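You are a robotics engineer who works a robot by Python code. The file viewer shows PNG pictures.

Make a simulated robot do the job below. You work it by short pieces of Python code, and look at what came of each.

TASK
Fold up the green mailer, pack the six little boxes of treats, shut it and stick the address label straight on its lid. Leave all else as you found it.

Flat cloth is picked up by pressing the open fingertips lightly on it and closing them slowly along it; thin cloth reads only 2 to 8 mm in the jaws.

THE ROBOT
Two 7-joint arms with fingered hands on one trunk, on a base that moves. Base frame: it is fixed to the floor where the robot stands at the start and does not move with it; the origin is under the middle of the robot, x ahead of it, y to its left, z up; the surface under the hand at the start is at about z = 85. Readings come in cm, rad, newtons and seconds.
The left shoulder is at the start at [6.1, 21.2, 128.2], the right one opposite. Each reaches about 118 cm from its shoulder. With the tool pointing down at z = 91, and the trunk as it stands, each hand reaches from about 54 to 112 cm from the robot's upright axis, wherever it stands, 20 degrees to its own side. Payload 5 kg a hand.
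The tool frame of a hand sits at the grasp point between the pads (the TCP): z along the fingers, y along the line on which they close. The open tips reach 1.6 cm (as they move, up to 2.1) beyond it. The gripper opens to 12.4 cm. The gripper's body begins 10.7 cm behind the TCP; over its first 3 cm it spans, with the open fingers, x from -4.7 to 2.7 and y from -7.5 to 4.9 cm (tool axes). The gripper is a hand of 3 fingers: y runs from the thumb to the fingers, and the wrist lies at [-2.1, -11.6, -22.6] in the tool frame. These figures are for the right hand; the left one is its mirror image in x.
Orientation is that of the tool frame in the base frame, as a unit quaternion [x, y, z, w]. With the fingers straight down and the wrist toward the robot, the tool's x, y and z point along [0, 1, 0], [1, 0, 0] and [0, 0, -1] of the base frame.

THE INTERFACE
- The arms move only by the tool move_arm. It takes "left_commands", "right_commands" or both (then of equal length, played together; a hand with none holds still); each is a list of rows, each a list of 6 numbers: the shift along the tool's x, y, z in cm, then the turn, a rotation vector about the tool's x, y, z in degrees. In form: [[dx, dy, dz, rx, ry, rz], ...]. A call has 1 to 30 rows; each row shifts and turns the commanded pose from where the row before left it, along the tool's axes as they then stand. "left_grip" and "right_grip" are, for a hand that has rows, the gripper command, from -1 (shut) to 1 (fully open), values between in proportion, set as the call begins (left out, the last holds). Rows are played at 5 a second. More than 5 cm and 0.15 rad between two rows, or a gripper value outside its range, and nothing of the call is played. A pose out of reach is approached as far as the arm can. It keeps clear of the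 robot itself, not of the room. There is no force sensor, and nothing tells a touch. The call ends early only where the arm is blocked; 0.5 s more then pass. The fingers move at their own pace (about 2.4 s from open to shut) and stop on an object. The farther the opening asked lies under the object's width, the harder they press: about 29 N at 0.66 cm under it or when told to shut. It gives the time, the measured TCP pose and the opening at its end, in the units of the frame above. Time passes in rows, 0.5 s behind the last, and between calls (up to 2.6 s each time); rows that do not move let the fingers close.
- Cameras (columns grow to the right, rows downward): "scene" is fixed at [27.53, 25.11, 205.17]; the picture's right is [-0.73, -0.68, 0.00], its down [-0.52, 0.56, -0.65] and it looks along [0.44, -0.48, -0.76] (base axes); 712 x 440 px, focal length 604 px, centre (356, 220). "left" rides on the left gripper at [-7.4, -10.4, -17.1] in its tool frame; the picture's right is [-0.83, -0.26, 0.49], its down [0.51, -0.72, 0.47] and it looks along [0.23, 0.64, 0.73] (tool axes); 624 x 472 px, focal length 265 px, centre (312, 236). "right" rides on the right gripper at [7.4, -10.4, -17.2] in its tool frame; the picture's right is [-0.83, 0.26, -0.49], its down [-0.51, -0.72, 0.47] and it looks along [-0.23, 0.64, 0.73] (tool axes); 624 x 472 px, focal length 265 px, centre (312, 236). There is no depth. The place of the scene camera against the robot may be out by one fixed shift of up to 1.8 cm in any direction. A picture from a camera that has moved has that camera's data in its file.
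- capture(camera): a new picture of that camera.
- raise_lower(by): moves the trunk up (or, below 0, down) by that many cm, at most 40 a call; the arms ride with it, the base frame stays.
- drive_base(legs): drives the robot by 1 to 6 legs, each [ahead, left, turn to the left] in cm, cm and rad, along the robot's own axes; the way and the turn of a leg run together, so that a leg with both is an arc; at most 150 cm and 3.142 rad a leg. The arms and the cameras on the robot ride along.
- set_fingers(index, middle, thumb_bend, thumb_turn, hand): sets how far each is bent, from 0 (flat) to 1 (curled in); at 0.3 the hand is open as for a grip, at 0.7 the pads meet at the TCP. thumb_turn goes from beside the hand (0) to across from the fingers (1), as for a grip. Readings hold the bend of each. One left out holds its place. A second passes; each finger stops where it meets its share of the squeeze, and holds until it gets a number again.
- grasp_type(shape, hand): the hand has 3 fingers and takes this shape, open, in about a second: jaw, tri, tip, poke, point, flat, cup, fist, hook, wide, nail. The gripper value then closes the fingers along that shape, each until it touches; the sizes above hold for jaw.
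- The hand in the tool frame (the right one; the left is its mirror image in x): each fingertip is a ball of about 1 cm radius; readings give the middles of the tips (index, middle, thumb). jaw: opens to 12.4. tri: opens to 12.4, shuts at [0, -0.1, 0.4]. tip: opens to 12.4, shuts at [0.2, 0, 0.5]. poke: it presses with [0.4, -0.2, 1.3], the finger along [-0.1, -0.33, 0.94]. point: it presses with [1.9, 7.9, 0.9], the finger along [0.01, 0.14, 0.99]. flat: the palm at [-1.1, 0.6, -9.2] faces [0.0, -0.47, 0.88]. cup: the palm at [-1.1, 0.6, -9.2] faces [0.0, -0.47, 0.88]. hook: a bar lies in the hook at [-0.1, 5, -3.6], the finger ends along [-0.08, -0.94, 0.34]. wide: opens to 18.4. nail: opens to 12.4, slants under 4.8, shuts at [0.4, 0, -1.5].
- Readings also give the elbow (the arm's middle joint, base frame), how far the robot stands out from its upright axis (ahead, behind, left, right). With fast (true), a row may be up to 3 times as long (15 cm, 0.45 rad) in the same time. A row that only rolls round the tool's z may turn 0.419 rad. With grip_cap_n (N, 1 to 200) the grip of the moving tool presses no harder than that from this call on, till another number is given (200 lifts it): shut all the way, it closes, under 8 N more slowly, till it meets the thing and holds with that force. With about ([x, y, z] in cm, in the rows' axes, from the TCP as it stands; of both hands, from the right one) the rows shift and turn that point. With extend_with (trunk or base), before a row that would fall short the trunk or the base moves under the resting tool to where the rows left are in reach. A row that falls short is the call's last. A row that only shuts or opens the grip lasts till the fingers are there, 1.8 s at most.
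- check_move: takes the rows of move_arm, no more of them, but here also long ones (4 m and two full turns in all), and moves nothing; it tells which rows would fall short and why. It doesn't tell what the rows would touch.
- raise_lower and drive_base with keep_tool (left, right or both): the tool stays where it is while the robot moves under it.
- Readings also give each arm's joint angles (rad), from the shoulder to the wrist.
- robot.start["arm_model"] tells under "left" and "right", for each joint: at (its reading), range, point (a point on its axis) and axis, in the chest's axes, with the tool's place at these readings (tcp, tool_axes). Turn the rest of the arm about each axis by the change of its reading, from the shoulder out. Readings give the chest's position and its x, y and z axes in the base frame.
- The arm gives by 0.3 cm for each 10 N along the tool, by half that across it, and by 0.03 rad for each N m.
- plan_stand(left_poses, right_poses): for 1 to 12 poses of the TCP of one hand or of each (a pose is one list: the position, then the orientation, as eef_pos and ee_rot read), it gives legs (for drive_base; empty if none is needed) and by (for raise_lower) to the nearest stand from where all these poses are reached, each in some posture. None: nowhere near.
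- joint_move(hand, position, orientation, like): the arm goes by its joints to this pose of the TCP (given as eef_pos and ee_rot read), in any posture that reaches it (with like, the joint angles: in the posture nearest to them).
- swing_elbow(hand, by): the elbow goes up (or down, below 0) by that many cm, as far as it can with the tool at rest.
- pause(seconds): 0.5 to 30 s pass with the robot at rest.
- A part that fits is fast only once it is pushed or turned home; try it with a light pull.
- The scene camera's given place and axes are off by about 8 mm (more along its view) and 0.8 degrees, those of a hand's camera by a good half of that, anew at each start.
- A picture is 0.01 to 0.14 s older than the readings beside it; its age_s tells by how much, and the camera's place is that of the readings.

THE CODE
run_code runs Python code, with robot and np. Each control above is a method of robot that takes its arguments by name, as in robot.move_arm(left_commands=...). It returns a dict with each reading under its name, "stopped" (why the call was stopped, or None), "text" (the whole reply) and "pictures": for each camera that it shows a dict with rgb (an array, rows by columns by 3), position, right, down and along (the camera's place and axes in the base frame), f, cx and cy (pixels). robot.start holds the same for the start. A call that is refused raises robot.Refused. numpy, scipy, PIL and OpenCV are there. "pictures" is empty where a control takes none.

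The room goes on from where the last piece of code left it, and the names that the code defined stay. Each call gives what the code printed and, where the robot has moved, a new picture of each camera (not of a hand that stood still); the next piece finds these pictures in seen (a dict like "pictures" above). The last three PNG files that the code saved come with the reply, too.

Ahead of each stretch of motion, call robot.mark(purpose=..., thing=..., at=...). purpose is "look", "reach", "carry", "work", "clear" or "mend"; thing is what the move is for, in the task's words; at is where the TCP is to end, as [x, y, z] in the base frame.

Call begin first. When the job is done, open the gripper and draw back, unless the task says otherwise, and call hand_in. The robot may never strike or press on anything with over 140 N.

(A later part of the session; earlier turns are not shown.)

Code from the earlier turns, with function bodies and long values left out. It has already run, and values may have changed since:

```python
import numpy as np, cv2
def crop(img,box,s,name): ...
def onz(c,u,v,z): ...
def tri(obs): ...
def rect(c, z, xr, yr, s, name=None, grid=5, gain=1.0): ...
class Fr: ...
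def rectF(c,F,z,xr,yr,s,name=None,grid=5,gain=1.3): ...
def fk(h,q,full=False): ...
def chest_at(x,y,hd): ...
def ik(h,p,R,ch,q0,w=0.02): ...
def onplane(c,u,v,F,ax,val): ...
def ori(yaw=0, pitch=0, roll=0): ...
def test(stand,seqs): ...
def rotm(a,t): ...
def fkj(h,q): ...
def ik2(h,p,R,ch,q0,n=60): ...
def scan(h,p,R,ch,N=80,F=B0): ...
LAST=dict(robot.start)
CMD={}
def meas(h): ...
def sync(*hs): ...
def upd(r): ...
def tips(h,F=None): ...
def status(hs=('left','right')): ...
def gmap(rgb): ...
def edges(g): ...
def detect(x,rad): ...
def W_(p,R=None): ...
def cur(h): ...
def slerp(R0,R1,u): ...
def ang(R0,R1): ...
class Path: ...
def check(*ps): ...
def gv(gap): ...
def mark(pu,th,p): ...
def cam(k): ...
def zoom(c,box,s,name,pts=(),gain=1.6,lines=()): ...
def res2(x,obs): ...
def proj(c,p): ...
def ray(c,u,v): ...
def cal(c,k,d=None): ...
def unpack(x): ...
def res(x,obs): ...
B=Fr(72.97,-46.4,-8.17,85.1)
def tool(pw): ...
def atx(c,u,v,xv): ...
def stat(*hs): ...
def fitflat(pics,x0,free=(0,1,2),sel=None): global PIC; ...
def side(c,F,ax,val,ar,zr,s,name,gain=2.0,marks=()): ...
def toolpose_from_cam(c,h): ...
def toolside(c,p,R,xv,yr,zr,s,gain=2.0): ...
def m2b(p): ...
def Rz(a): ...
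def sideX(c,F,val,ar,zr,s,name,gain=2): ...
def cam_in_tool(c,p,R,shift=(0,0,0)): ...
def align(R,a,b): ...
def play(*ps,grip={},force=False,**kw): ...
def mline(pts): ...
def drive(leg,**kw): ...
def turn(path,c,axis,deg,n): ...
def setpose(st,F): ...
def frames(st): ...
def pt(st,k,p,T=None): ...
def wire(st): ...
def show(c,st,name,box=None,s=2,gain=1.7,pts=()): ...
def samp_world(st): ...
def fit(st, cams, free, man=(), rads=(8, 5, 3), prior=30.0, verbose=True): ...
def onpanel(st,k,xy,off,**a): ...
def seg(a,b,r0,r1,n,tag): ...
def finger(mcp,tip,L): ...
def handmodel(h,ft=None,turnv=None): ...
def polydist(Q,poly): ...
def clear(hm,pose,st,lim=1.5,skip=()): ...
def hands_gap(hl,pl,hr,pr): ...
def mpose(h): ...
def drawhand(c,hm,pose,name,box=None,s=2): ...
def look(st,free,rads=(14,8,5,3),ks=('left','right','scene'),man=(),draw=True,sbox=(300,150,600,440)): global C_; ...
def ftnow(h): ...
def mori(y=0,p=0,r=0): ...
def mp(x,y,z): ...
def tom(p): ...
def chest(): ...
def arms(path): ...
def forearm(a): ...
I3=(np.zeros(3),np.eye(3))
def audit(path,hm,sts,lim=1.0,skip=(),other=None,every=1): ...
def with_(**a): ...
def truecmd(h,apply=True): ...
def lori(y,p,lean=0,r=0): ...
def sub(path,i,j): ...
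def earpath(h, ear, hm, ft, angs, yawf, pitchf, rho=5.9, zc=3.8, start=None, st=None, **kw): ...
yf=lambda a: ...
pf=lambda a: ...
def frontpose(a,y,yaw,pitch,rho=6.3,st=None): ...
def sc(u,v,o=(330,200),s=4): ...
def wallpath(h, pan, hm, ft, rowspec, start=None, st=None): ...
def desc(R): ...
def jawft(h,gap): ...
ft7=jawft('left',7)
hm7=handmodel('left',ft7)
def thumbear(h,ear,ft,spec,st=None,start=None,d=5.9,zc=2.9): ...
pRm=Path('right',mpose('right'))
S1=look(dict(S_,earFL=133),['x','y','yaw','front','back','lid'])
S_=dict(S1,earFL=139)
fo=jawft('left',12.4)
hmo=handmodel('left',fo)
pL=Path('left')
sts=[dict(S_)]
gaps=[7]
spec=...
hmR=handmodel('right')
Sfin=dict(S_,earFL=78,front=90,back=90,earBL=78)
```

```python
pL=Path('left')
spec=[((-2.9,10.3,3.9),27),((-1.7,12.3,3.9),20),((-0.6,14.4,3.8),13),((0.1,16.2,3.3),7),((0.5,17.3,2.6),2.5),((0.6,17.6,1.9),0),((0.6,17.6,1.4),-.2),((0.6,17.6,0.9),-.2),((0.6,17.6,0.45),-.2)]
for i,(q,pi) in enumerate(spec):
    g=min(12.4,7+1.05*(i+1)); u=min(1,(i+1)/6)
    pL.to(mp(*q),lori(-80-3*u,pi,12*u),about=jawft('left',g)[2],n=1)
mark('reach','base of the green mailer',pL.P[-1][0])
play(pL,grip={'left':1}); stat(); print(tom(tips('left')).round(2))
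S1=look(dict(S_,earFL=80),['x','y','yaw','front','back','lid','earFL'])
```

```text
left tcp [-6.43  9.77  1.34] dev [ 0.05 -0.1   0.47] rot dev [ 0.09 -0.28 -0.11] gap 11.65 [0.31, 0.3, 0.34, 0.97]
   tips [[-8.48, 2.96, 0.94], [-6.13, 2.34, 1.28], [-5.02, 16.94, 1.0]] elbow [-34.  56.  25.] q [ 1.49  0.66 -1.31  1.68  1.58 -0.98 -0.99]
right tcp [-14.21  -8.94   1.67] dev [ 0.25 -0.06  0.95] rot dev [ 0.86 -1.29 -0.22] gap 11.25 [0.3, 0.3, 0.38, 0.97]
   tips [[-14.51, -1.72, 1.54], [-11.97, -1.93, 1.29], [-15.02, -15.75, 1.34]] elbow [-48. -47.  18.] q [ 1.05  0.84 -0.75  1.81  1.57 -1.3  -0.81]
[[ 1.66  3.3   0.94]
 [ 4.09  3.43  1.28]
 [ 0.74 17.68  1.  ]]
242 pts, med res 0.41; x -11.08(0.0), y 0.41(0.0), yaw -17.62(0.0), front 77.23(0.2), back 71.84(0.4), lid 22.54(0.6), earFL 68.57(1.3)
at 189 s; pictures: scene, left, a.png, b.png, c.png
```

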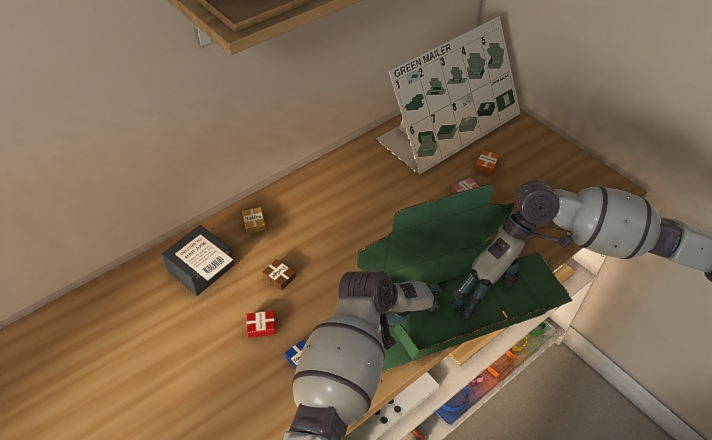

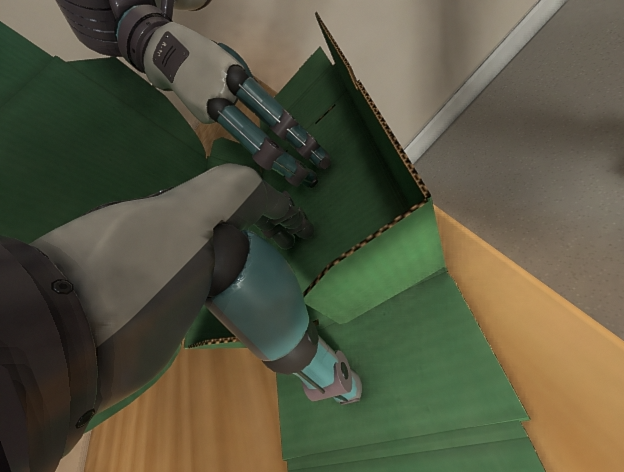

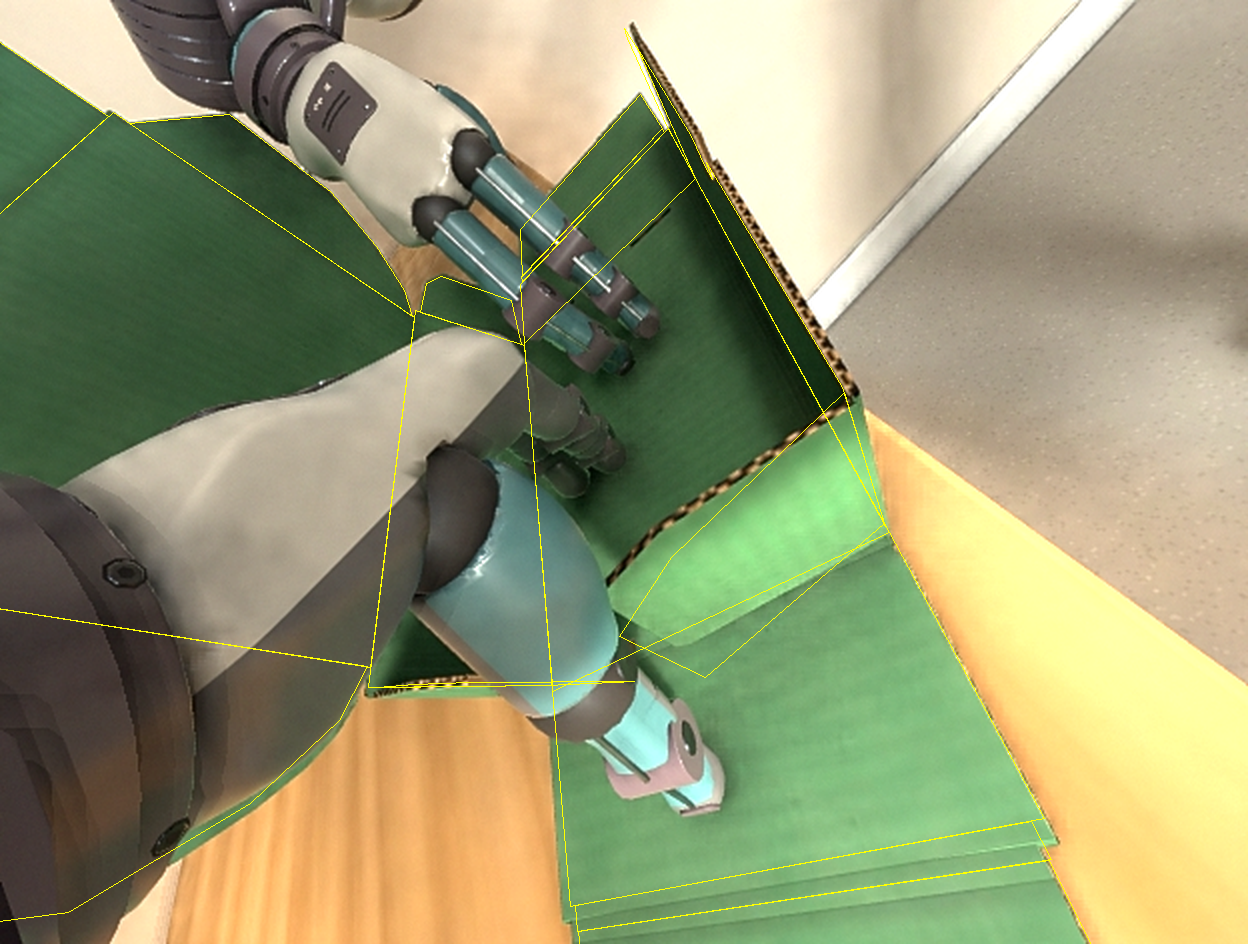

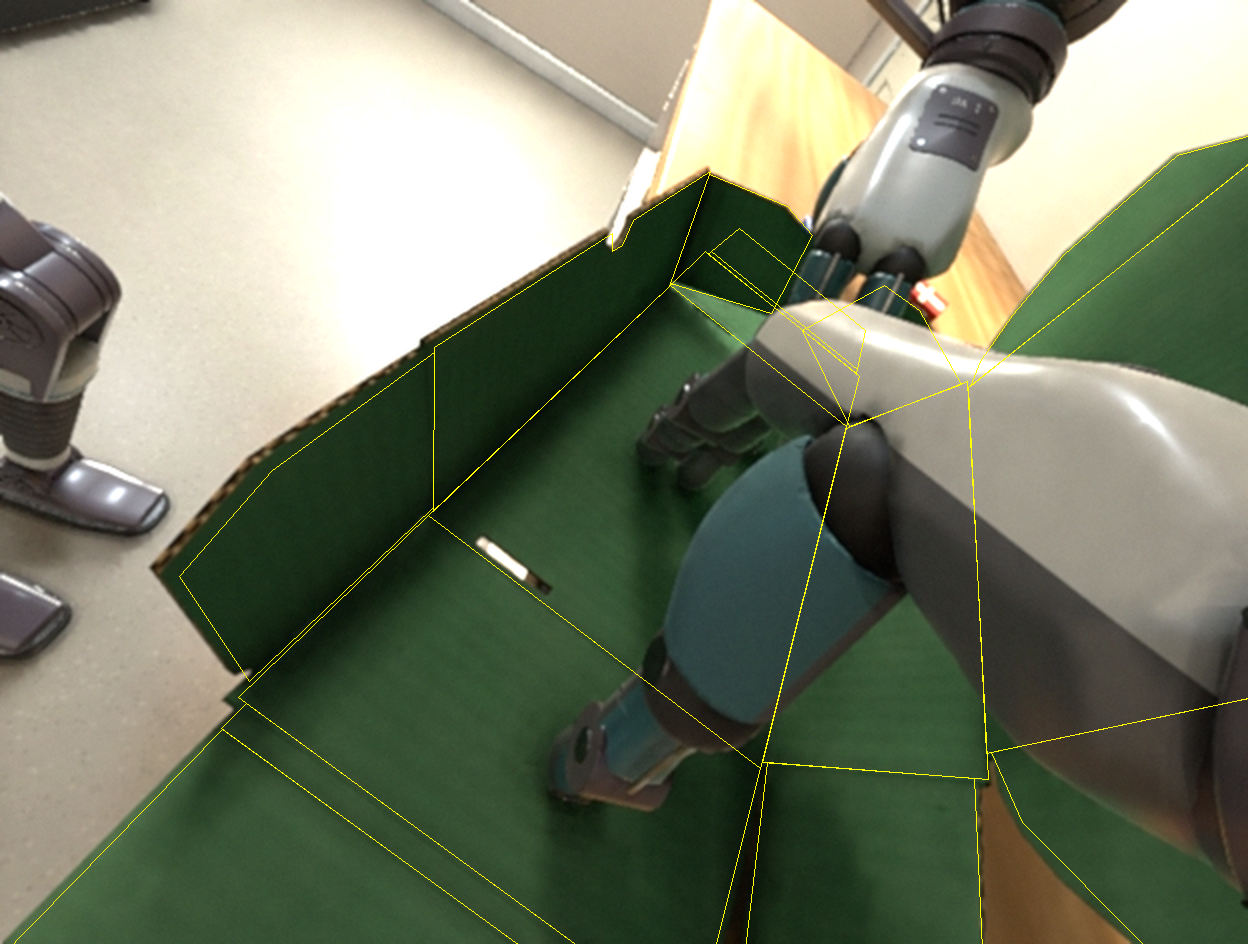

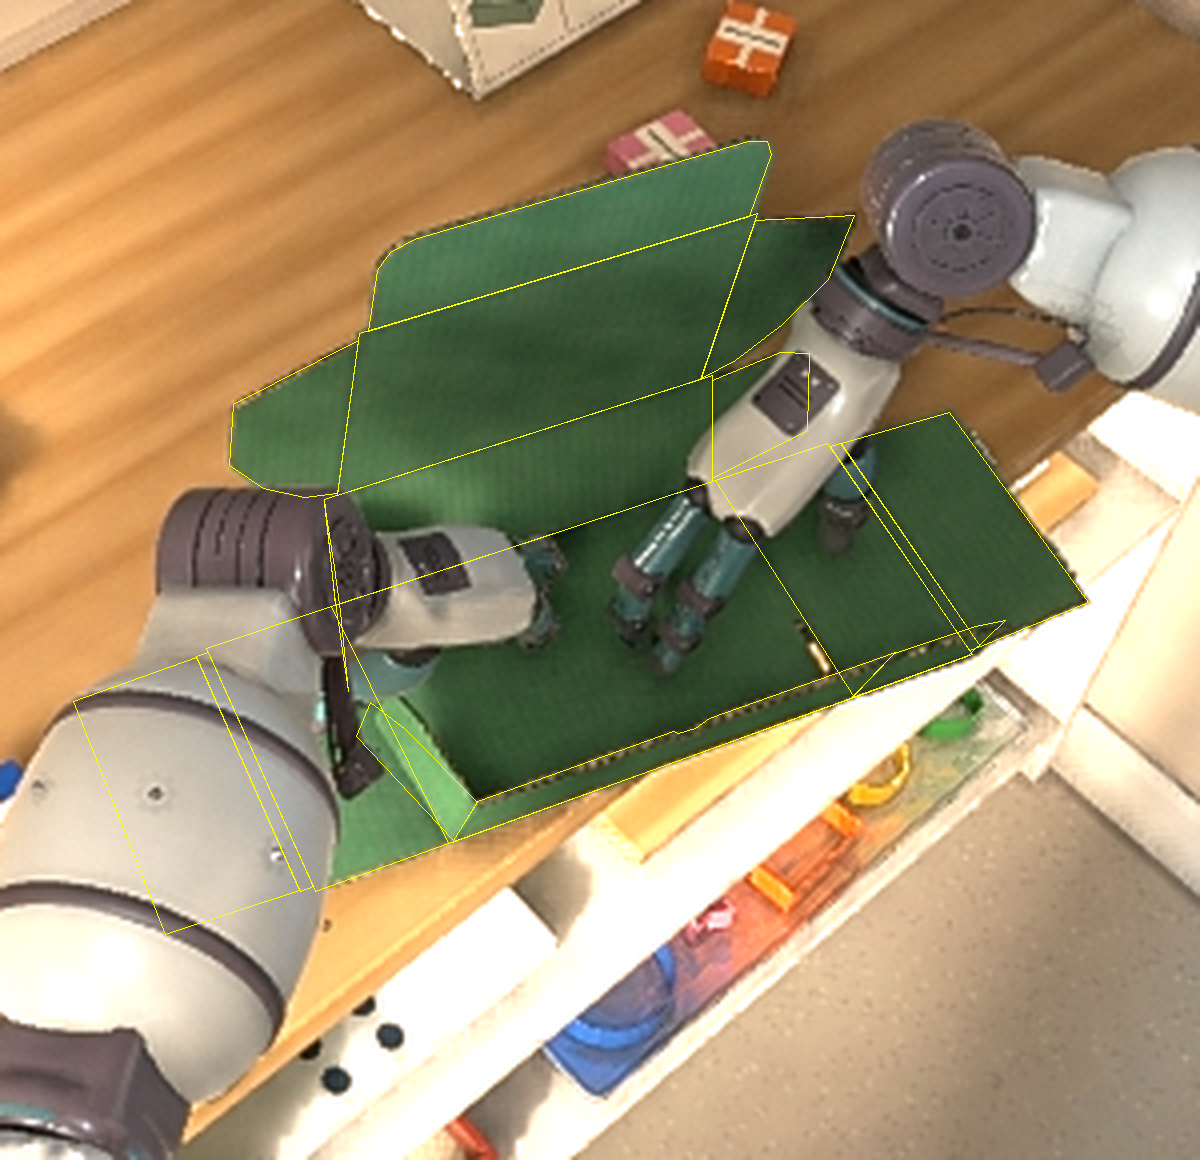

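```python
S_=dict(S1,earFL=85,front=76.5); truecmd('right'); truecmd('left')
fr7=jawft('right',7); hr7=handmodel('right',fr7)
def ypl(R):
    Rm=Rz(-S_['yaw'])@R; y=Rm[:,1]; return np.degrees(np.arctan2(y[1],y[0])).round(1),np.degrees(np.arcsin(y[2])).round(1),np.degrees(np.arcsin(Rm[2,0])).round(1)
print(ypl(cur('right')[1]))
spec=[(0,48,33),(15,51,34),(32,55,35),(50,59,36),(68,63,37),(86,67,37),(103,71,36),(118,75,35),(130,78,34),(139,80,33)]
pe,ste=thumbear('right','earFR',fr7,spec)
pR=Path('right'); R0=pR.P[0][1]; R1=pe.P[1][1]; gaps=[12.4]
way=[(1.1,-16.9,1.6),(0.4,-17.7,3.0),(-1.5,-19.2,4.0),(-4,-20.8,4.5),(-6.8,-22.0,4.5),(-9.4,-22.2,4.1),(-11.2,-21.2,3.5),(-11.3,-19.4,3.0)]
for i,q in enumerate(way):
    g=max(7,12.4-1.05*(i+1)); gaps.append(g); pR.to(mp(*q),slerp(R0,R1,[0.04,0.17,0.3,0.43,0.56,0.69,0.81,0.92][i]),about=jawft('right',g)[2],n=1)
sts=[S_]*9+ste[1:]; pR.P+=pe.P[1:]; gaps+=[7]*10
def audit2(path,gaps,sts,lim=1.0,skip=(),other=None,showtips=False):
    A=arms(path); h=path.h
    for i,(p,R) in enumerate(path.P):
        s=sts[min(i,len(sts)-1)]; f=jawft(h,gaps[min(i,len(gaps)-1)]); hm=handmodel(h,f,1.0); C=hm[0]@R.T+p; fa=forearm(A[i])
        CC=np.vstack([C,fa[0]]); rr=np.r_[hm[1],fa[1]]; tg=hm[2]+fa[2]
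        dx=-17.8-CC[:,0]; dt=np.where(dx>0,np.where(CC[:,2]>0,np.hypot(dx,CC[:,2]),dx),CC[:,2])-rr; j=dt.argmin()
        o='' if other is None else hands_gap((CC,rr,tg),I3,other[0],other[1].P[min(i,len(other[1]))])
        row=path.rows()[i-1] if i else [0]*6; big='BIG' if np.linalg.norm(row[:3])>5 or np.linalg.norm(row[3:])>8.55 else ''
        print(i,big,'el',A[i][0].round(0),'m%.2f'%A[i][4],'ERR' if A[i][3]>3e-3 else '','tab %s %.1f'%(tg[j],dt[j]) if dt[j]<2 else '','wall %.0f'%(CC[:,1]-rr+69).min() if (CC[:,1]-rr+69).min()<10 else '',o if o and o[0]<4 else '',clear((CC,rr,tg),I3,s,lim,skip),tom(f@R.T+p).round(1).tolist() if showtips else '')
hmL=handmodel('left'); pLm=Path('left',mpose('left'))
audit2(pR,gaps,sts,1.2,other=(hmL,pLm))
pL=Path('left').by([0,0,-0.45],n=2); check(pL,pR)
```

```text
right cmd offset [-0.01 -0.13  0.02] spread [0.04 0.03 0.  ]
left cmd offset [ 0.11  0.4  -0.05] spread [0.17 0.28 0.13]
(np.float64(102.6), np.float64(0.9), np.float64(5.0))
0  el [-48. -46.  18.] m0.69  tab middleT -0.8  (3.7, 'middle2', 'index2') flapR/wrist -1.5 base/middleT -0.9 sideR/thumbT -0.8 base/indexT -0.6 base/middle3 0.2 base/index3 0.4 sideR/thumb3 0.6 
1  el [-48. -47.  18.] m0.69  tab thumbT 0.6   flapR/wrist -0.1 sideR/thumbT 0.4 base/middleT 0.6 base/indexT 0.8 
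2  el [-51. -49.  19.] m0.61  tab thumbT 1.9    
3  el [-56. -52.  21.] m0.51   wall 9   
4  el [-61. -55.  24.] m0.40   wall 6   
5  el [-65. -58.  29.] m0.29   wall 4   
6  el [-68. -59.  33.] m0.20   wall 3  earFR/thumbT 0.9 
7  el [-72. -58.  29.] m0.14   wall 4  earFR/indexT 1.0 
8  el [-75. -55.  21.] m0.12   wall 7   
9  el [-77. -52.  16.] m0.13     earFR/thumbT 0.1 earFR/thumb3 0.5 earFR/thumb2 1.0 
10  el [-74. -54.  19.] m0.17   wall 8  earFR/thumbT 0.1 earFR/thumb3 0.7 
11  el [-71. -56.  22.] m0.22   wall 6  earFR/thumbT 0.1 earFR/thumb3 0.9 
12  el [-68. -57.  25.] m0.28   wall 5  earFR/thumbT 0.1 earFR/thumb3 1.0 
13  el [-64. -58.  28.] m0.33   wall 4  earFR/thumbT 0.1 earFR/thumb3 1.1 
14  el [-59. -58.  32.] m0.37   wall 4  earFR/thumbT 0.1 earFR/thumb3 1.1 
15  el [-55. -57.  36.] m0.40   wall 4  earFR/thumbT 0.1 earFR/thumb3 1.1 
16  el [-51. -56.  39.] m0.42   wall 5  earFR/thumbT 0.1 earFR/thumb3 1.0 
17  el [-49. -55.  40.] m0.43   wall 6  earFR/thumbT 0.1 earFR/thumb3 0.9 
18  el [-48. -55.  41.] m0.41   wall 7  earFR/thumbT 0.1 earFR/thumb3 0.8 
18 rows; every row is in reach
left fingertips at the last pose, as now bent (base frame): [[65.3, -41.6, 84.9], [67.2, -43.1, 85.6], [70.2, -29.2, 85.2]]
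right fingertips at the last pose, as now bent (base frame): [[59.5, -42.1, 95.4], [61.5, -43.4, 95.4], [53.2, -52.2, 88.0]]
at 192 s; pictures: scene
```

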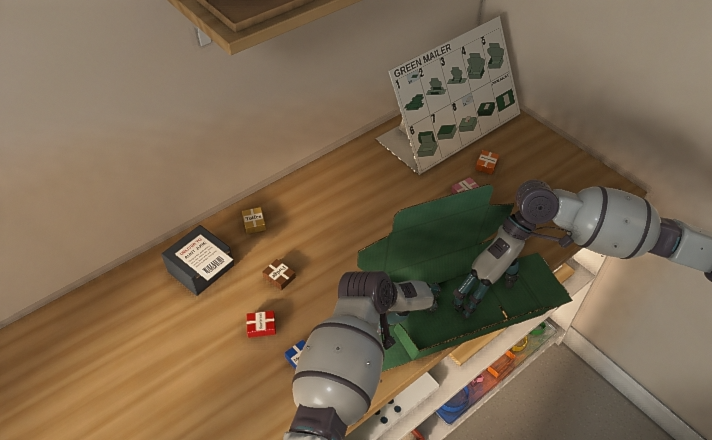

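```python
p,R=CMD['left']; CMD['left']=(p-B.R@np.array([0.11,0.4,-0.05]),R)
def sidepath(h,spec,st=None,start=None):
    # spec rows: (side angle, theta of inner wall, flat |y| of contact, offset, X, yaw, pitch, gap)
    sy=1 if h=='left' else -1; k='L' if h=='left' else 'R'; path=Path(h,start); sts=[dict(st or S_)]; gaps=[spec[0][-1]]
    for ph,th,yy,off,X,yw,pi,g in spec:
        s=dict(st or S_); s['side'+k]=ph; s['spine'+k]=th/2; s['inner'+k]=th/2
        if ph>60:
            for e in ('earF'+k,'earB'+k): s[e]=max(s[e],min(90,ph))
        if th>70:
            u=min(1,(th-70)/50); s['front']+=u*(90-s['front']); s['back']+=u*(90-s['back'])
        f=jawft(h,g); R=mori(-sy*yw,pi); n=-frames(s)['inner'+k][0][:,2]
        i=int(np.argmin(f[:2]@R.T@n)); mid=(f[:2].mean(0)-f[i])@R.T; mid-=n*(mid@n)
        path.to(pt(s,'inner'+k,(X,sy*yy,-off))-mid,R,about=f[i],n=1); sts.append(s); gaps.append(g)
    return path,gaps,sts
def join(*parts):
    p=Path(parts[0][0].h,parts[0][0].P[0]); p.P=list(parts[0][0].P); g=list(parts[0][1]); s=list(parts[0][2])
    for q,gg,ss in parts[1:]: p.P+=q.P[1:]; g+=list(gg[1:]); s+=list(ss[1:])
    return p,g,s
def elb(path,every=2):
    A=arms(path); print(' '.join('%d:(%.0f,%.0f,%.0f|%.2f)'%(i,*a[0],a[4]) for i,a in enumerate(A) if i%every==0)); print('min elbow Y',min(a[0][1] for a in A).round(1),'min margin',round(min(a[4] for a in A),2),'err',round(max(a[3] for a in A),4))
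def planFR(spec,g7=7):
    f=jawft('right',g7); pe,ste=thumbear('right','earFR',f,spec); pR=Path('right'); R0=pR.P[0][1]; R1=pe.P[1][1]; gaps=[12.4]
    for i,q in enumerate(way):
        g=max(g7,12.4-1.05*(i+1)); gaps.append(g); pR.to(mp(*q),slerp(R0,R1,[0.04,0.17,0.3,0.43,0.56,0.69,0.81,0.92][i]),about=jawft('right',g)[2],n=1)
    pR.P+=pe.P[1:]; return pR,gaps+[g7]*len(spec),[S_]*9+ste[1:]
AN=[0,15,32,50,68,86,103,118,130,139]
for y0,y1,p0,g7 in [(48,80,35,7),(48,70,18,5),(60,70,12,5),(40,60,15,5)]:
    a=planFR([(x,np.interp(x,[0,139],[y0,y1]),p0) for x in AN],g7); print(y0,y1,p0); elb(a[0],3)
Sr=dict(S_,earFR=85,earBR=75)
spec=[(0,0,30,2.2,-3,60,55,12.4),(6,0,28.2,1.6,-3,60,55,12.4),(15,0,27.8,1.4,-3,61,55,12.4),(26,0,27.5,1.2,-3,63,55,12.4),(38,0,27.3,1.2,-2.8,66,54,11.4),(50,0,27.2,1.2,-2.5,69,53,10.3),(62,0,27.2,1.2,-2.2,72,51,9.3),(74,0,27.2,1.2,-2,75,49,8.2),(85,0,27.2,1.2,-1.8,78,47,7.2),(90,12,27.2,1.2,-1.6,81,45,7),(90,32,27.2,1.2,-1.4,84,43,7),(90,52,27.2,1.2,-1.2,87,40,7),(90,72,27.2,1.2,-1,89,36,7),(90,92,27.2,1.2,-1,90,32,7),(90,110,27.2,1.2,-1,90,27,6.6),(90,128,27,1.2,-1,90,19,5.5),(90,143,26.8,1.2,-1,90,12,4.5),(90,156,26.6,1.2,-1,90,6,3.4),(90,168,26.5,1.2,-1,90,2,2.3),(90,180,26.5,1.2,-1,90,0,1.2)]
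ps=sidepath('right',spec,Sr); q=Path('right').to(ps[0].P[1][0],ps[0].P[1][1]); n0=len(q); q.P+=ps[0].P[2:]; print('side',n0); elb(q,2)
```

```text
48 80 35
0:(-48,-46,18|0.69) 3:(-56,-53,21|0.51) 6:(-68,-59,33|0.20) 9:(-78,-51,15|0.13) 12:(-67,-57,26|0.28) 15:(-53,-57,39|0.40) 18:(-47,-54,42|0.34)
min elbow Y -59.2 min margin 0.12 err 0.0009
48 70 18
0:(-48,-46,18|0.69) 3:(-54,-52,21|0.52) 6:(-66,-58,30|0.21) 9:(-68,-56,22|0.12) 12:(-63,-56,24|0.25) 15:(-58,-53,21|0.34) 18:(-56,-51,19|0.36)
min elbow Y -58.6 min margin 0.11 err 0.0009
60 70 12
0:(-48,-46,18|0.69) 3:(-53,-51,21|0.54) 6:(-64,-58,29|0.26) 9:(-65,-56,25|0.18) 12:(-61,-55,23|0.30) 15:(-56,-52,19|0.37) 18:(-54,-49,17|0.37)
min elbow Y -58.1 min margin 0.17 err 0.0005
40 60 15
0:(-48,-46,18|0.69) 3:(-54,-52,21|0.51) 6:(-65,-58,30|0.19) 9:(-67,-55,20|0.09) 12:(-63,-55,22|0.21) 15:(-58,-52,19|0.30) 18:(-56,-50,17|0.31)
min elbow Y -58.1 min margin 0.08 err 0.0008
side 10
0:(-48,-46,18|0.69) 2:(-56,-51,19|0.63) 4:(-65,-54,20|0.60) 6:(-73,-54,19|0.62) 8:(-80,-49,14|0.47) 10:(-85,-42,9|0.33) 12:(-86,-44,10|0.34) 14:(-83,-48,13|0.34) 16:(-78,-52,17|0.36) 18:(-71,-55,21|0.41) 20:(-64,-55,22|0.51) 22:(-59,-54,22|0.56) 24:(-57,-54,23|0.57) 26:(-53,-53,25|0.54) 28:(-51,-52,25|0.53)
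min elbow Y -55.3 min margin 0.33 err 0.0008
at 192 s; pictures: none, as the robot has not moved
```

```python
def swing(h,q,dz,ch):
    t0,R0,pts,_=fkj(h,q); p=ch[1]@t0+ch[0]; R=ch[1]@R0; z0=(ch[1]@pts[3]+ch[0])[2]; q=np.array(q,float)
    for i in range(400):
        t,Rt,pts,axs=fkj(h,q); J=np.vstack([np.cross(axs,t-pts).T/40,axs.T]); nv=np.linalg.svd(J)[2][-1]
        z=(ch[1]@pts[3]+ch[0])[2]; z2=(ch[1]@fkj(h,q+1e-3*nv)[2][3]+ch[0])[2]; err=z0+dz-z
        if abs(err)<0.2: break
        q=q+0.01*nv*np.sign((z2-z)*err); q=ik2(h,p,R,ch,q)[0]
    return q
def arms2(path,q,ch):
    out=[]
    for p,R in path.P:
        q,e,pts,m=ik2(path.h,B.w(p),B.R@R,ch,q); out.append((B.l(pts[3]),B.l(pts[5]),q,e,m))
    return out
def elb2(A,every=3):
    print(' '.join('%d:(%.0f,%.0f,%.0f)'%(i,*a[0]) for i,a in enumerate(A) if i%every==0)); print('   min elbow Y',min(a[0][1] for a in A).round(1),'min margin',round(min(a[4] for a in A),2),'err',round(max(a[3] for a in A),4))
aFR=planFR([(x,np.interp(x,[0,139],[58,76]),np.interp(x,[0,139],[22,24])) for x in AN],6)
f6=jawft('right',6); h6=handmodel('right',f6,1.0)
ANG=[-28,-14,2,18,34,50,65,80,95,108,120,131,140]
pe,ste=earpath('right','earBR',h6,f6,ANG,lambda a:np.interp(a,[-25,40,140],[90,88,52]),lambda a:np.interp(a,[0,140],[14,12]),zc=4.0,st=dict(S_,earFR=85))
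full=Path('right'); full.P=list(aFR[0].P); full.to(pe.P[1][0],pe.P[1][1],via=[mp(2,-22,8),mp(14,-30,5)]); full.P+=pe.P[2:]; full.to(ps[0].P[1][0],ps[0].P[1][1],via=[mp(4,-25,6)]); full.P+=ps[0].P[2:]
q0=np.array(LAST['right_joint angles']); ch=chest()
for dz,dy,dx in [(0,0,0),(-10,0,0),(-16,0,0),(0,10,0),(0,15,0),(0,12,-6),(-8,10,0)]:
    c2=(ch[0]+B.R@np.array([dx,dy,0]),ch[1]); q=q0
    for u in np.linspace(0,1,6): q=ik2('right',B.w(full.P[0][0]),B.R@full.P[0][1],(ch[0]+u*(c2[0]-ch[0]),ch[1]),q)[0]
    q=swing('right',q,dz,c2); print(dz,dy,dx); elb2(arms2(full,q,c2),5)
```

```text
0 0 0
0:(-48,-46,18) 5:(-63,-57,27) 10:(-67,-57,26) 15:(-59,-54,22) 20:(-58,-55,24) 25:(-56,-54,24) 30:(-55,-53,23) 35:(-58,-56,27) 40:(-60,-55,25) 45:(-68,-60,36) 50:(-69,-59,34) 55:(-66,-60,37) 60:(-56,-57,31) 65:(-49,-54,35)
   min elbow Y -60.1 min margin 0.16 err 0.001
-10 0 0
0:(-50,-38,8) 5:(-66,-43,7) 10:(-73,-37,2) 15:(-63,-37,3) 20:(-61,-40,5) 25:(-55,-44,10) 30:(-55,-44,10) 35:(-61,-43,7) 40:(-64,-40,4) 45:(-81,-39,5) 50:(-84,-32,2) 55:(-75,-42,6) 60:(-62,-45,9) 65:(-54,-47,14)
   min elbow Y -47.1 min margin 0.16 err 0.001
-16 0 0
0:(-50,-27,2) 5:(-63,-26,-2) 10:(-70,-18,-4) 15:(-61,-19,-3) 20:(-59,-23,-2) 25:(-51,-32,4) 30:(-51,-32,4) 35:(-58,-26,-1) 40:(-62,-22,-3) 45:(-74,-22,-4) 50:(-77,-19,-4) 55:(-69,-26,-3) 60:(-60,-28,-1) 65:(-55,-34,3)
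   min elbow Y -34.4 min margin 0.09 err 0.0009
0 10 0
0:(-51,-40,21) 5:(-66,-50,36) 10:(-64,-50,46) 15:(-57,-48,43) 20:(-57,-49,42) 25:(-53,-47,42) 30:(-51,-46,43) 35:(-57,-49,45) 40:(-46,-40,60) 45:(-58,-49,47) 50:(-50,-46,44) 55:(-46,-41,58) 60:(-37,-31,62) 65:(-37,-29,65)
   min elbow Y -50.3 min margin 0.0 err 0.039
0 15 0
0:(-53,-37,22) 5:(-67,-45,40) 10:(-68,-45,44) 15:(-64,-44,31) 20:(-64,-43,30) 25:(-57,-40,26) 30:(-56,-40,26) 35:(-64,-44,33) 40:(-65,-45,36) 45:(-78,-41,26) 50:(-82,-36,18) 55:(-75,-42,27) 60:(-63,-42,28) 65:(-58,-42,30)
   min elbow Y -45.4 min margin 0.0 err 0.0009
0 12 -6
0:(-53,-36,20) 5:(-69,-46,29) 10:(-72,-47,33) 15:(-66,-43,23) 20:(-65,-42,23) 25:(-57,-39,23) 30:(-56,-39,22) 35:(-64,-43,26) 40:(-67,-45,27) 45:(-80,-41,18) 50:(-84,-35,11) 55:(-76,-42,19) 60:(-64,-41,21) 65:(-59,-41,25)
   min elbow Y -47.9 min margin 0.27 err 0.001
-8 10 0
0:(-52,-35,13) 5:(-70,-41,15) 10:(-77,-36,10) 15:(-66,-36,10) 20:(-64,-38,11) 25:(-57,-39,16) 30:(-56,-39,16) 35:(-64,-41,15) 40:(-68,-40,14) 45:(-80,-33,8) 50:(-82,-27,4) 55:(-76,-36,9) 60:(-64,-39,13) 65:(-58,-42,19)
   min elbow Y -41.8 min margin 0.26 err 0.0008
at 192 s; pictures: none, as the robot has not moved
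```

```python
mark('reach','front right ear of the green mailer',aFR[0].P[9][0])
upd(robot.swing_elbow(hand='right',by=-9)); stat(); print(LAST['stands out'])
truecmd('right')
aFR=planFR([(x,np.interp(x,[0,139],[58,76]),np.interp(x,[0,139],[22,24])) for x in AN],6)
audit2(*aFR,1.2,other=(handmodel('left'),Path('left',mpose('left'))))
```

```text
left tcp [-6.55  9.62  1.68] dev [-0.06 -0.26  0.82] rot dev [-0.36 -0.05 -0.16] gap 11.13 [0.35, 0.3, 0.36, 0.98]
   tips [[-8.43, 3.47, 1.15], [-6.28, 2.33, 1.78], [-5.14, 16.54, 1.35]] elbow [-35.  56.  25.] q [ 1.49  0.66 -1.3   1.68  1.59 -0.98 -0.99]
right tcp [-14.2   -8.93   1.63] dev [0.28 0.08 0.89] rot dev [ 0.75 -1.29  0.01] gap 11.13 [0.3, 0.3, 0.38, 0.97]
   tips [[-14.53, -1.7, 1.48], [-11.95, -1.88, 1.3], [-15.01, -15.75, 1.3]] elbow [-49. -40.  10.] q [ 0.88  0.65 -0.42  1.81  1.39 -1.56 -0.83]
[75.9, 26.0, 56.7, 58.2]
right cmd offset [ 0.03 -0.01 -0.03] spread [0.01 0.02 0.03]
0  el [-49. -40.  10.] m0.44  tab middleT -0.8   flapR/wrist -1.5 base/middleT -1.0 sideR/thumbT -0.9 base/indexT -0.7 base/middle3 0.1 base/index3 0.4 sideR/thumb3 0.6 
1  el [-50. -40.  10.] m0.44  tab thumbT 0.6   flapR/wrist -0.3 sideR/thumbT 0.4 base/middleT 0.5 base/indexT 0.7 flapR/flange 1.2 
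2  el [-52. -42.  10.] m0.51  tab thumbT 1.9    
3  el [-56. -44.  10.] m0.53      
4  el [-61. -46.  10.] m0.43      
5  el [-66. -47.  10.] m0.33      
6  el [-71. -46.   9.] m0.24     earFR/indexT 0.7 earFR/thumbT 0.9 earFR/index3 1.0 
7  el [-74. -45.   8.] m0.18     earFR/indexT -0.5 earFR/index3 -0.2 earFR/index2 0.1 front/index2 0.3 front/index3 0.3 front/indexT 0.4 
8  el [-75. -42.   6.] m0.15     earFR/indexT -0.1 front/indexT -0.1 front/index3 0.2 earFR/index3 0.3 front/index2 0.5 earFR/index2 0.6 
9  el [-75. -41.   5.] m0.17     earFR/thumbT 0.1 earFR/thumb3 0.2 earFR/thumb2 0.4 
10  el [-73. -41.   5.] m0.21     earFR/thumbT 0.1 earFR/thumb3 0.4 earFR/thumb2 0.7 
11  el [-71. -42.   5.] m0.25     earFR/thumbT 0.1 earFR/thumb3 0.6 earFR/thumb2 1.1 
12  el [-69. -42.   6.] m0.29     earFR/thumbT 0.1 earFR/thumb3 0.7 
13  el [-67. -42.   6.] m0.33     earFR/thumbT 0.1 earFR/thumb3 0.8 
14  el [-64. -42.   5.] m0.36     earFR/thumbT 0.1 earFR/thumb3 0.9 
15  el [-63. -41.   5.] m0.38     earFR/thumbT 0.1 earFR/thumb3 0.9 
16  el [-62. -40.   5.] m0.39     earFR/thumbT 0.1 earFR/thumb3 0.8 
17  el [-61. -40.   5.] m0.39     earFR/thumbT 0.1 earFR/thumb3 0.7 
18  el [-61. -39.   4.] m0.39     earFR/thumbT 0.1 earFR/thumb3 0.7
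at 195 s; pictures: scene
```

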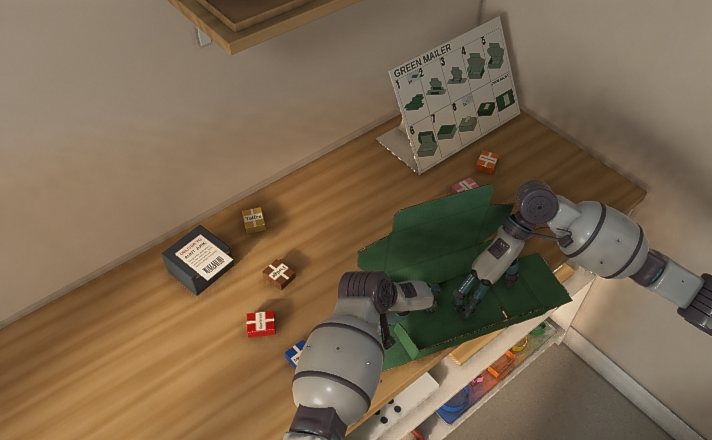

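```python
aFR=planFR([(0,48,33),(15,51,34),(32,55,34),(50,59,34),(68,63,33),(86,67,32),(103,71,31),(118,74,30),(130,76,29),(139,77,28)],6.5)
hmL=handmodel('left'); pLm=Path('left',mpose('left'))
audit2(*aFR,1.0,other=(hmL,pLm))
p=aFR[0]
mark('reach','front right ear of the green mailer',p.P[8][0]); play(sub(p,0,8),grip={'right':gv(6.5)}); stat('right'); print(LAST['stands out'])
assert B.l(np.array(LAST['right_elbow']))[1]>-50
print(tom(tips('right')).round(2))
S1=look(S_,['x','y','yaw','front','earFR'])
```

```text
0  el [-49. -40.  10.] m0.44  tab middleT -0.8   flapR/wrist -1.5 base/middleT -1.0 sideR/thumbT -0.9 base/indexT -0.7 base/middle3 0.1 base/index3 0.4 sideR/thumb3 0.6 
1  el [-50. -40.  10.] m0.45  tab thumbT 0.6   flapR/wrist -0.1 sideR/thumbT 0.4 base/middleT 0.6 base/indexT 0.8 
2  el [-53. -42.  10.] m0.54  tab thumbT 1.9    
3  el [-57. -44.   9.] m0.51      
4  el [-63. -45.   9.] m0.40      
5  el [-70. -46.   9.] m0.29      
6  el [-76. -44.   7.] m0.20     earFR/thumbT 0.9 
7  el [-80. -41.   5.] m0.14     earFR/indexT 0.7 earFR/index3 1.0 
8  el [-81. -36.   3.] m0.11      
9  el [-81. -33.   2.] m0.13     earFR/thumbT 0.1 earFR/thumb3 0.5 earFR/thumb2 1.0 
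10  el [-80. -36.   2.] m0.17     earFR/thumbT 0.1 earFR/thumb3 0.7 
11  el [-77. -38.   3.] m0.22     earFR/thumbT 0.1 earFR/thumb3 0.9 
12  el [-74. -40.   4.] m0.27     earFR/thumbT 0.1 
13  el [-71. -41.   4.] m0.32     earFR/thumbT 0.1 
14  el [-68. -41.   5.] m0.36     earFR/thumbT 0.1 
15  el [-66. -41.   5.] m0.39     earFR/thumbT 0.1 
16  el [-64. -41.   5.] m0.40     earFR/thumbT 0.1 earFR/thumb3 0.9 
17  el [-63. -40.   5.] m0.41     earFR/thumbT 0.1 earFR/thumb3 0.8 
18  el [-62. -40.   5.] m0.40     earFR/thumbT 0.1 earFR/thumb3 0.7 
right tcp [-24.88 -12.76   5.4 ] dev [-0.05 -0.11 -0.04] rot dev [ 0.09 -0.14  0.07] gap 6.36 [0.49, 0.49, 0.49, 1.0]
   tips [[-22.23, -9.78, 7.06], [-20.8, -11.83, 7.11], [-27.66, -14.82, 2.88]] elbow [-81. -34.   2.] q [ 0.06  0.45  0.2   2.4   0.98 -0.94 -0.43]
[76.1, 26.0, 56.6, 50.7]
[[ -7.54 -13.08   7.06]
 [ -5.56 -14.6    7.11]
 [-11.19 -19.53   2.88]]
349 pts, med res 0.45; x -11.11(0.0), y 0.42(0.0), yaw -17.68(0.0), front 77.41(0.2), earFR -0.20(0.7)
at 200 s; pictures: scene, right, a.png, b.png, c.png
```

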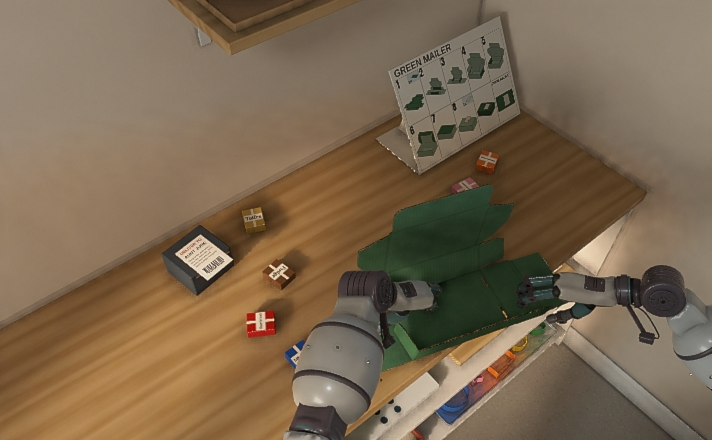

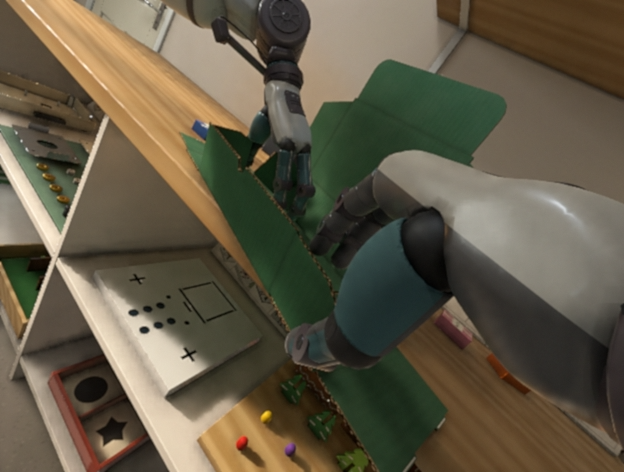

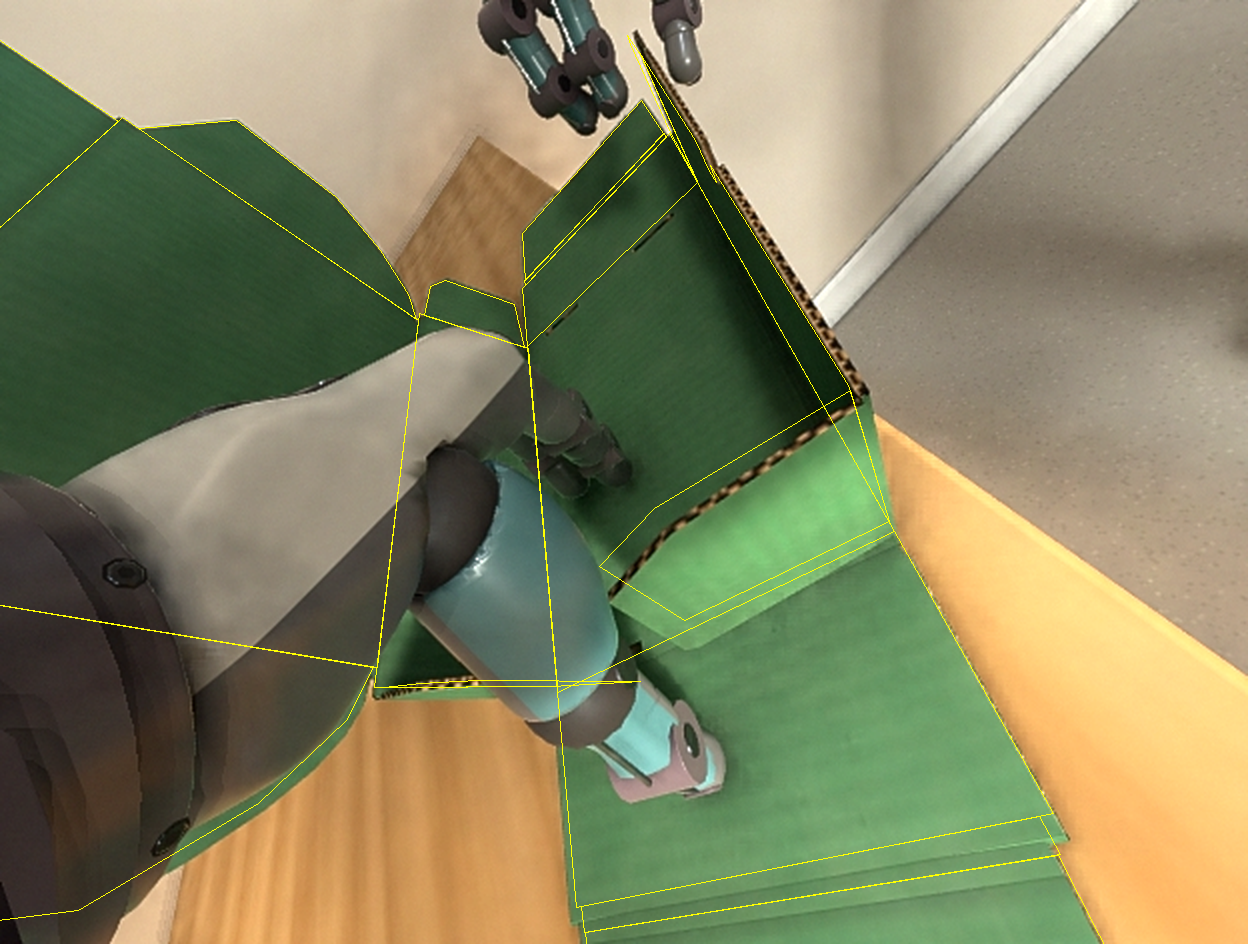

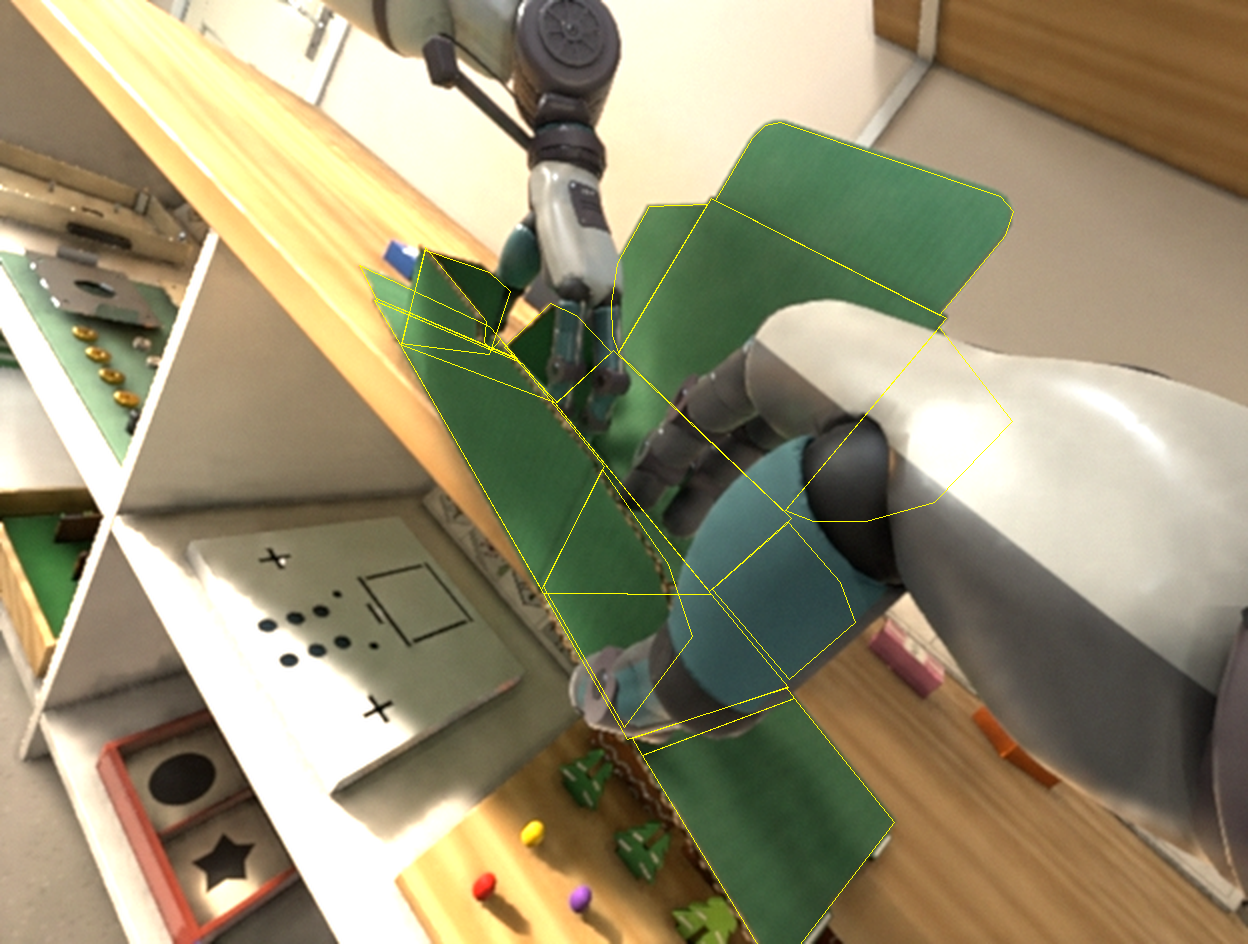

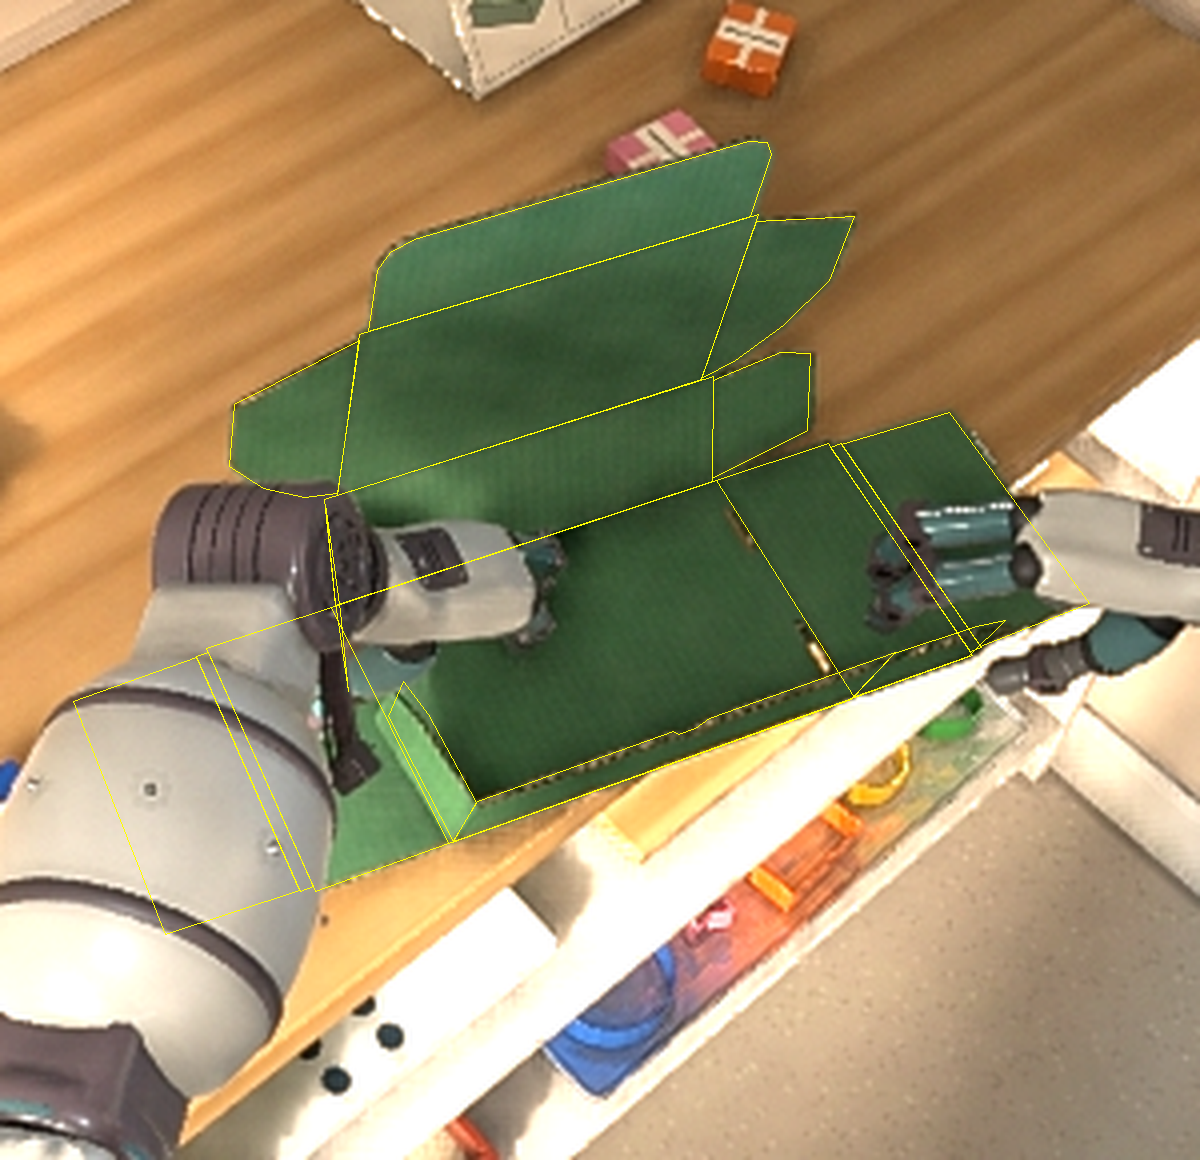

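```python
S_=dict(S1,earFL=79,earFR=0)
mark('work','front right ear of the green mailer',p.P[-1][0]); play(sub(p,8,len(p))); stat(); print(LAST['stands out'])
S1=look(dict(S_,earFR=138),['x','y','yaw','front','back','lid'])
```

```text
left tcp [-6.42  9.66  1.6 ] dev [ 0.07 -0.22  0.74] rot dev [-0.11 -0.17 -0.36] gap 10.99 [0.35, 0.3, 0.38, 0.97]
   tips [[-8.32, 3.52, 1.04], [-6.17, 2.37, 1.67], [-5.24, 16.38, 1.19]] elbow [-34.  57.  25.] q [ 1.49  0.66 -1.3   1.68  1.59 -0.98 -0.99]
right tcp [-15.96  -3.62   6.42] dev [-0.09  0.02  0.09] rot dev [ 0.01 -0.42 -0.07] gap 6.46 [0.49, 0.49, 0.49, 1.0]
   tips [[-14.74, 0.23, 7.93], [-12.58, -1.04, 7.96], [-17.7, -6.73, 4.04]] elbow [-62. -37.   3.] q [ 0.51  0.56 -0.13  2.12  1.27 -1.08 -0.61]
[76.1, 26.0, 56.7, 55.0]
284 pts, med res 0.49; x -10.97(0.0), y 0.52(0.0), yaw -17.61(0.1), front 79.31(0.2), back 71.84(0.5), lid 22.51(0.7)
at 205 s; pictures: scene, right, a.png, b.png, c.png
```

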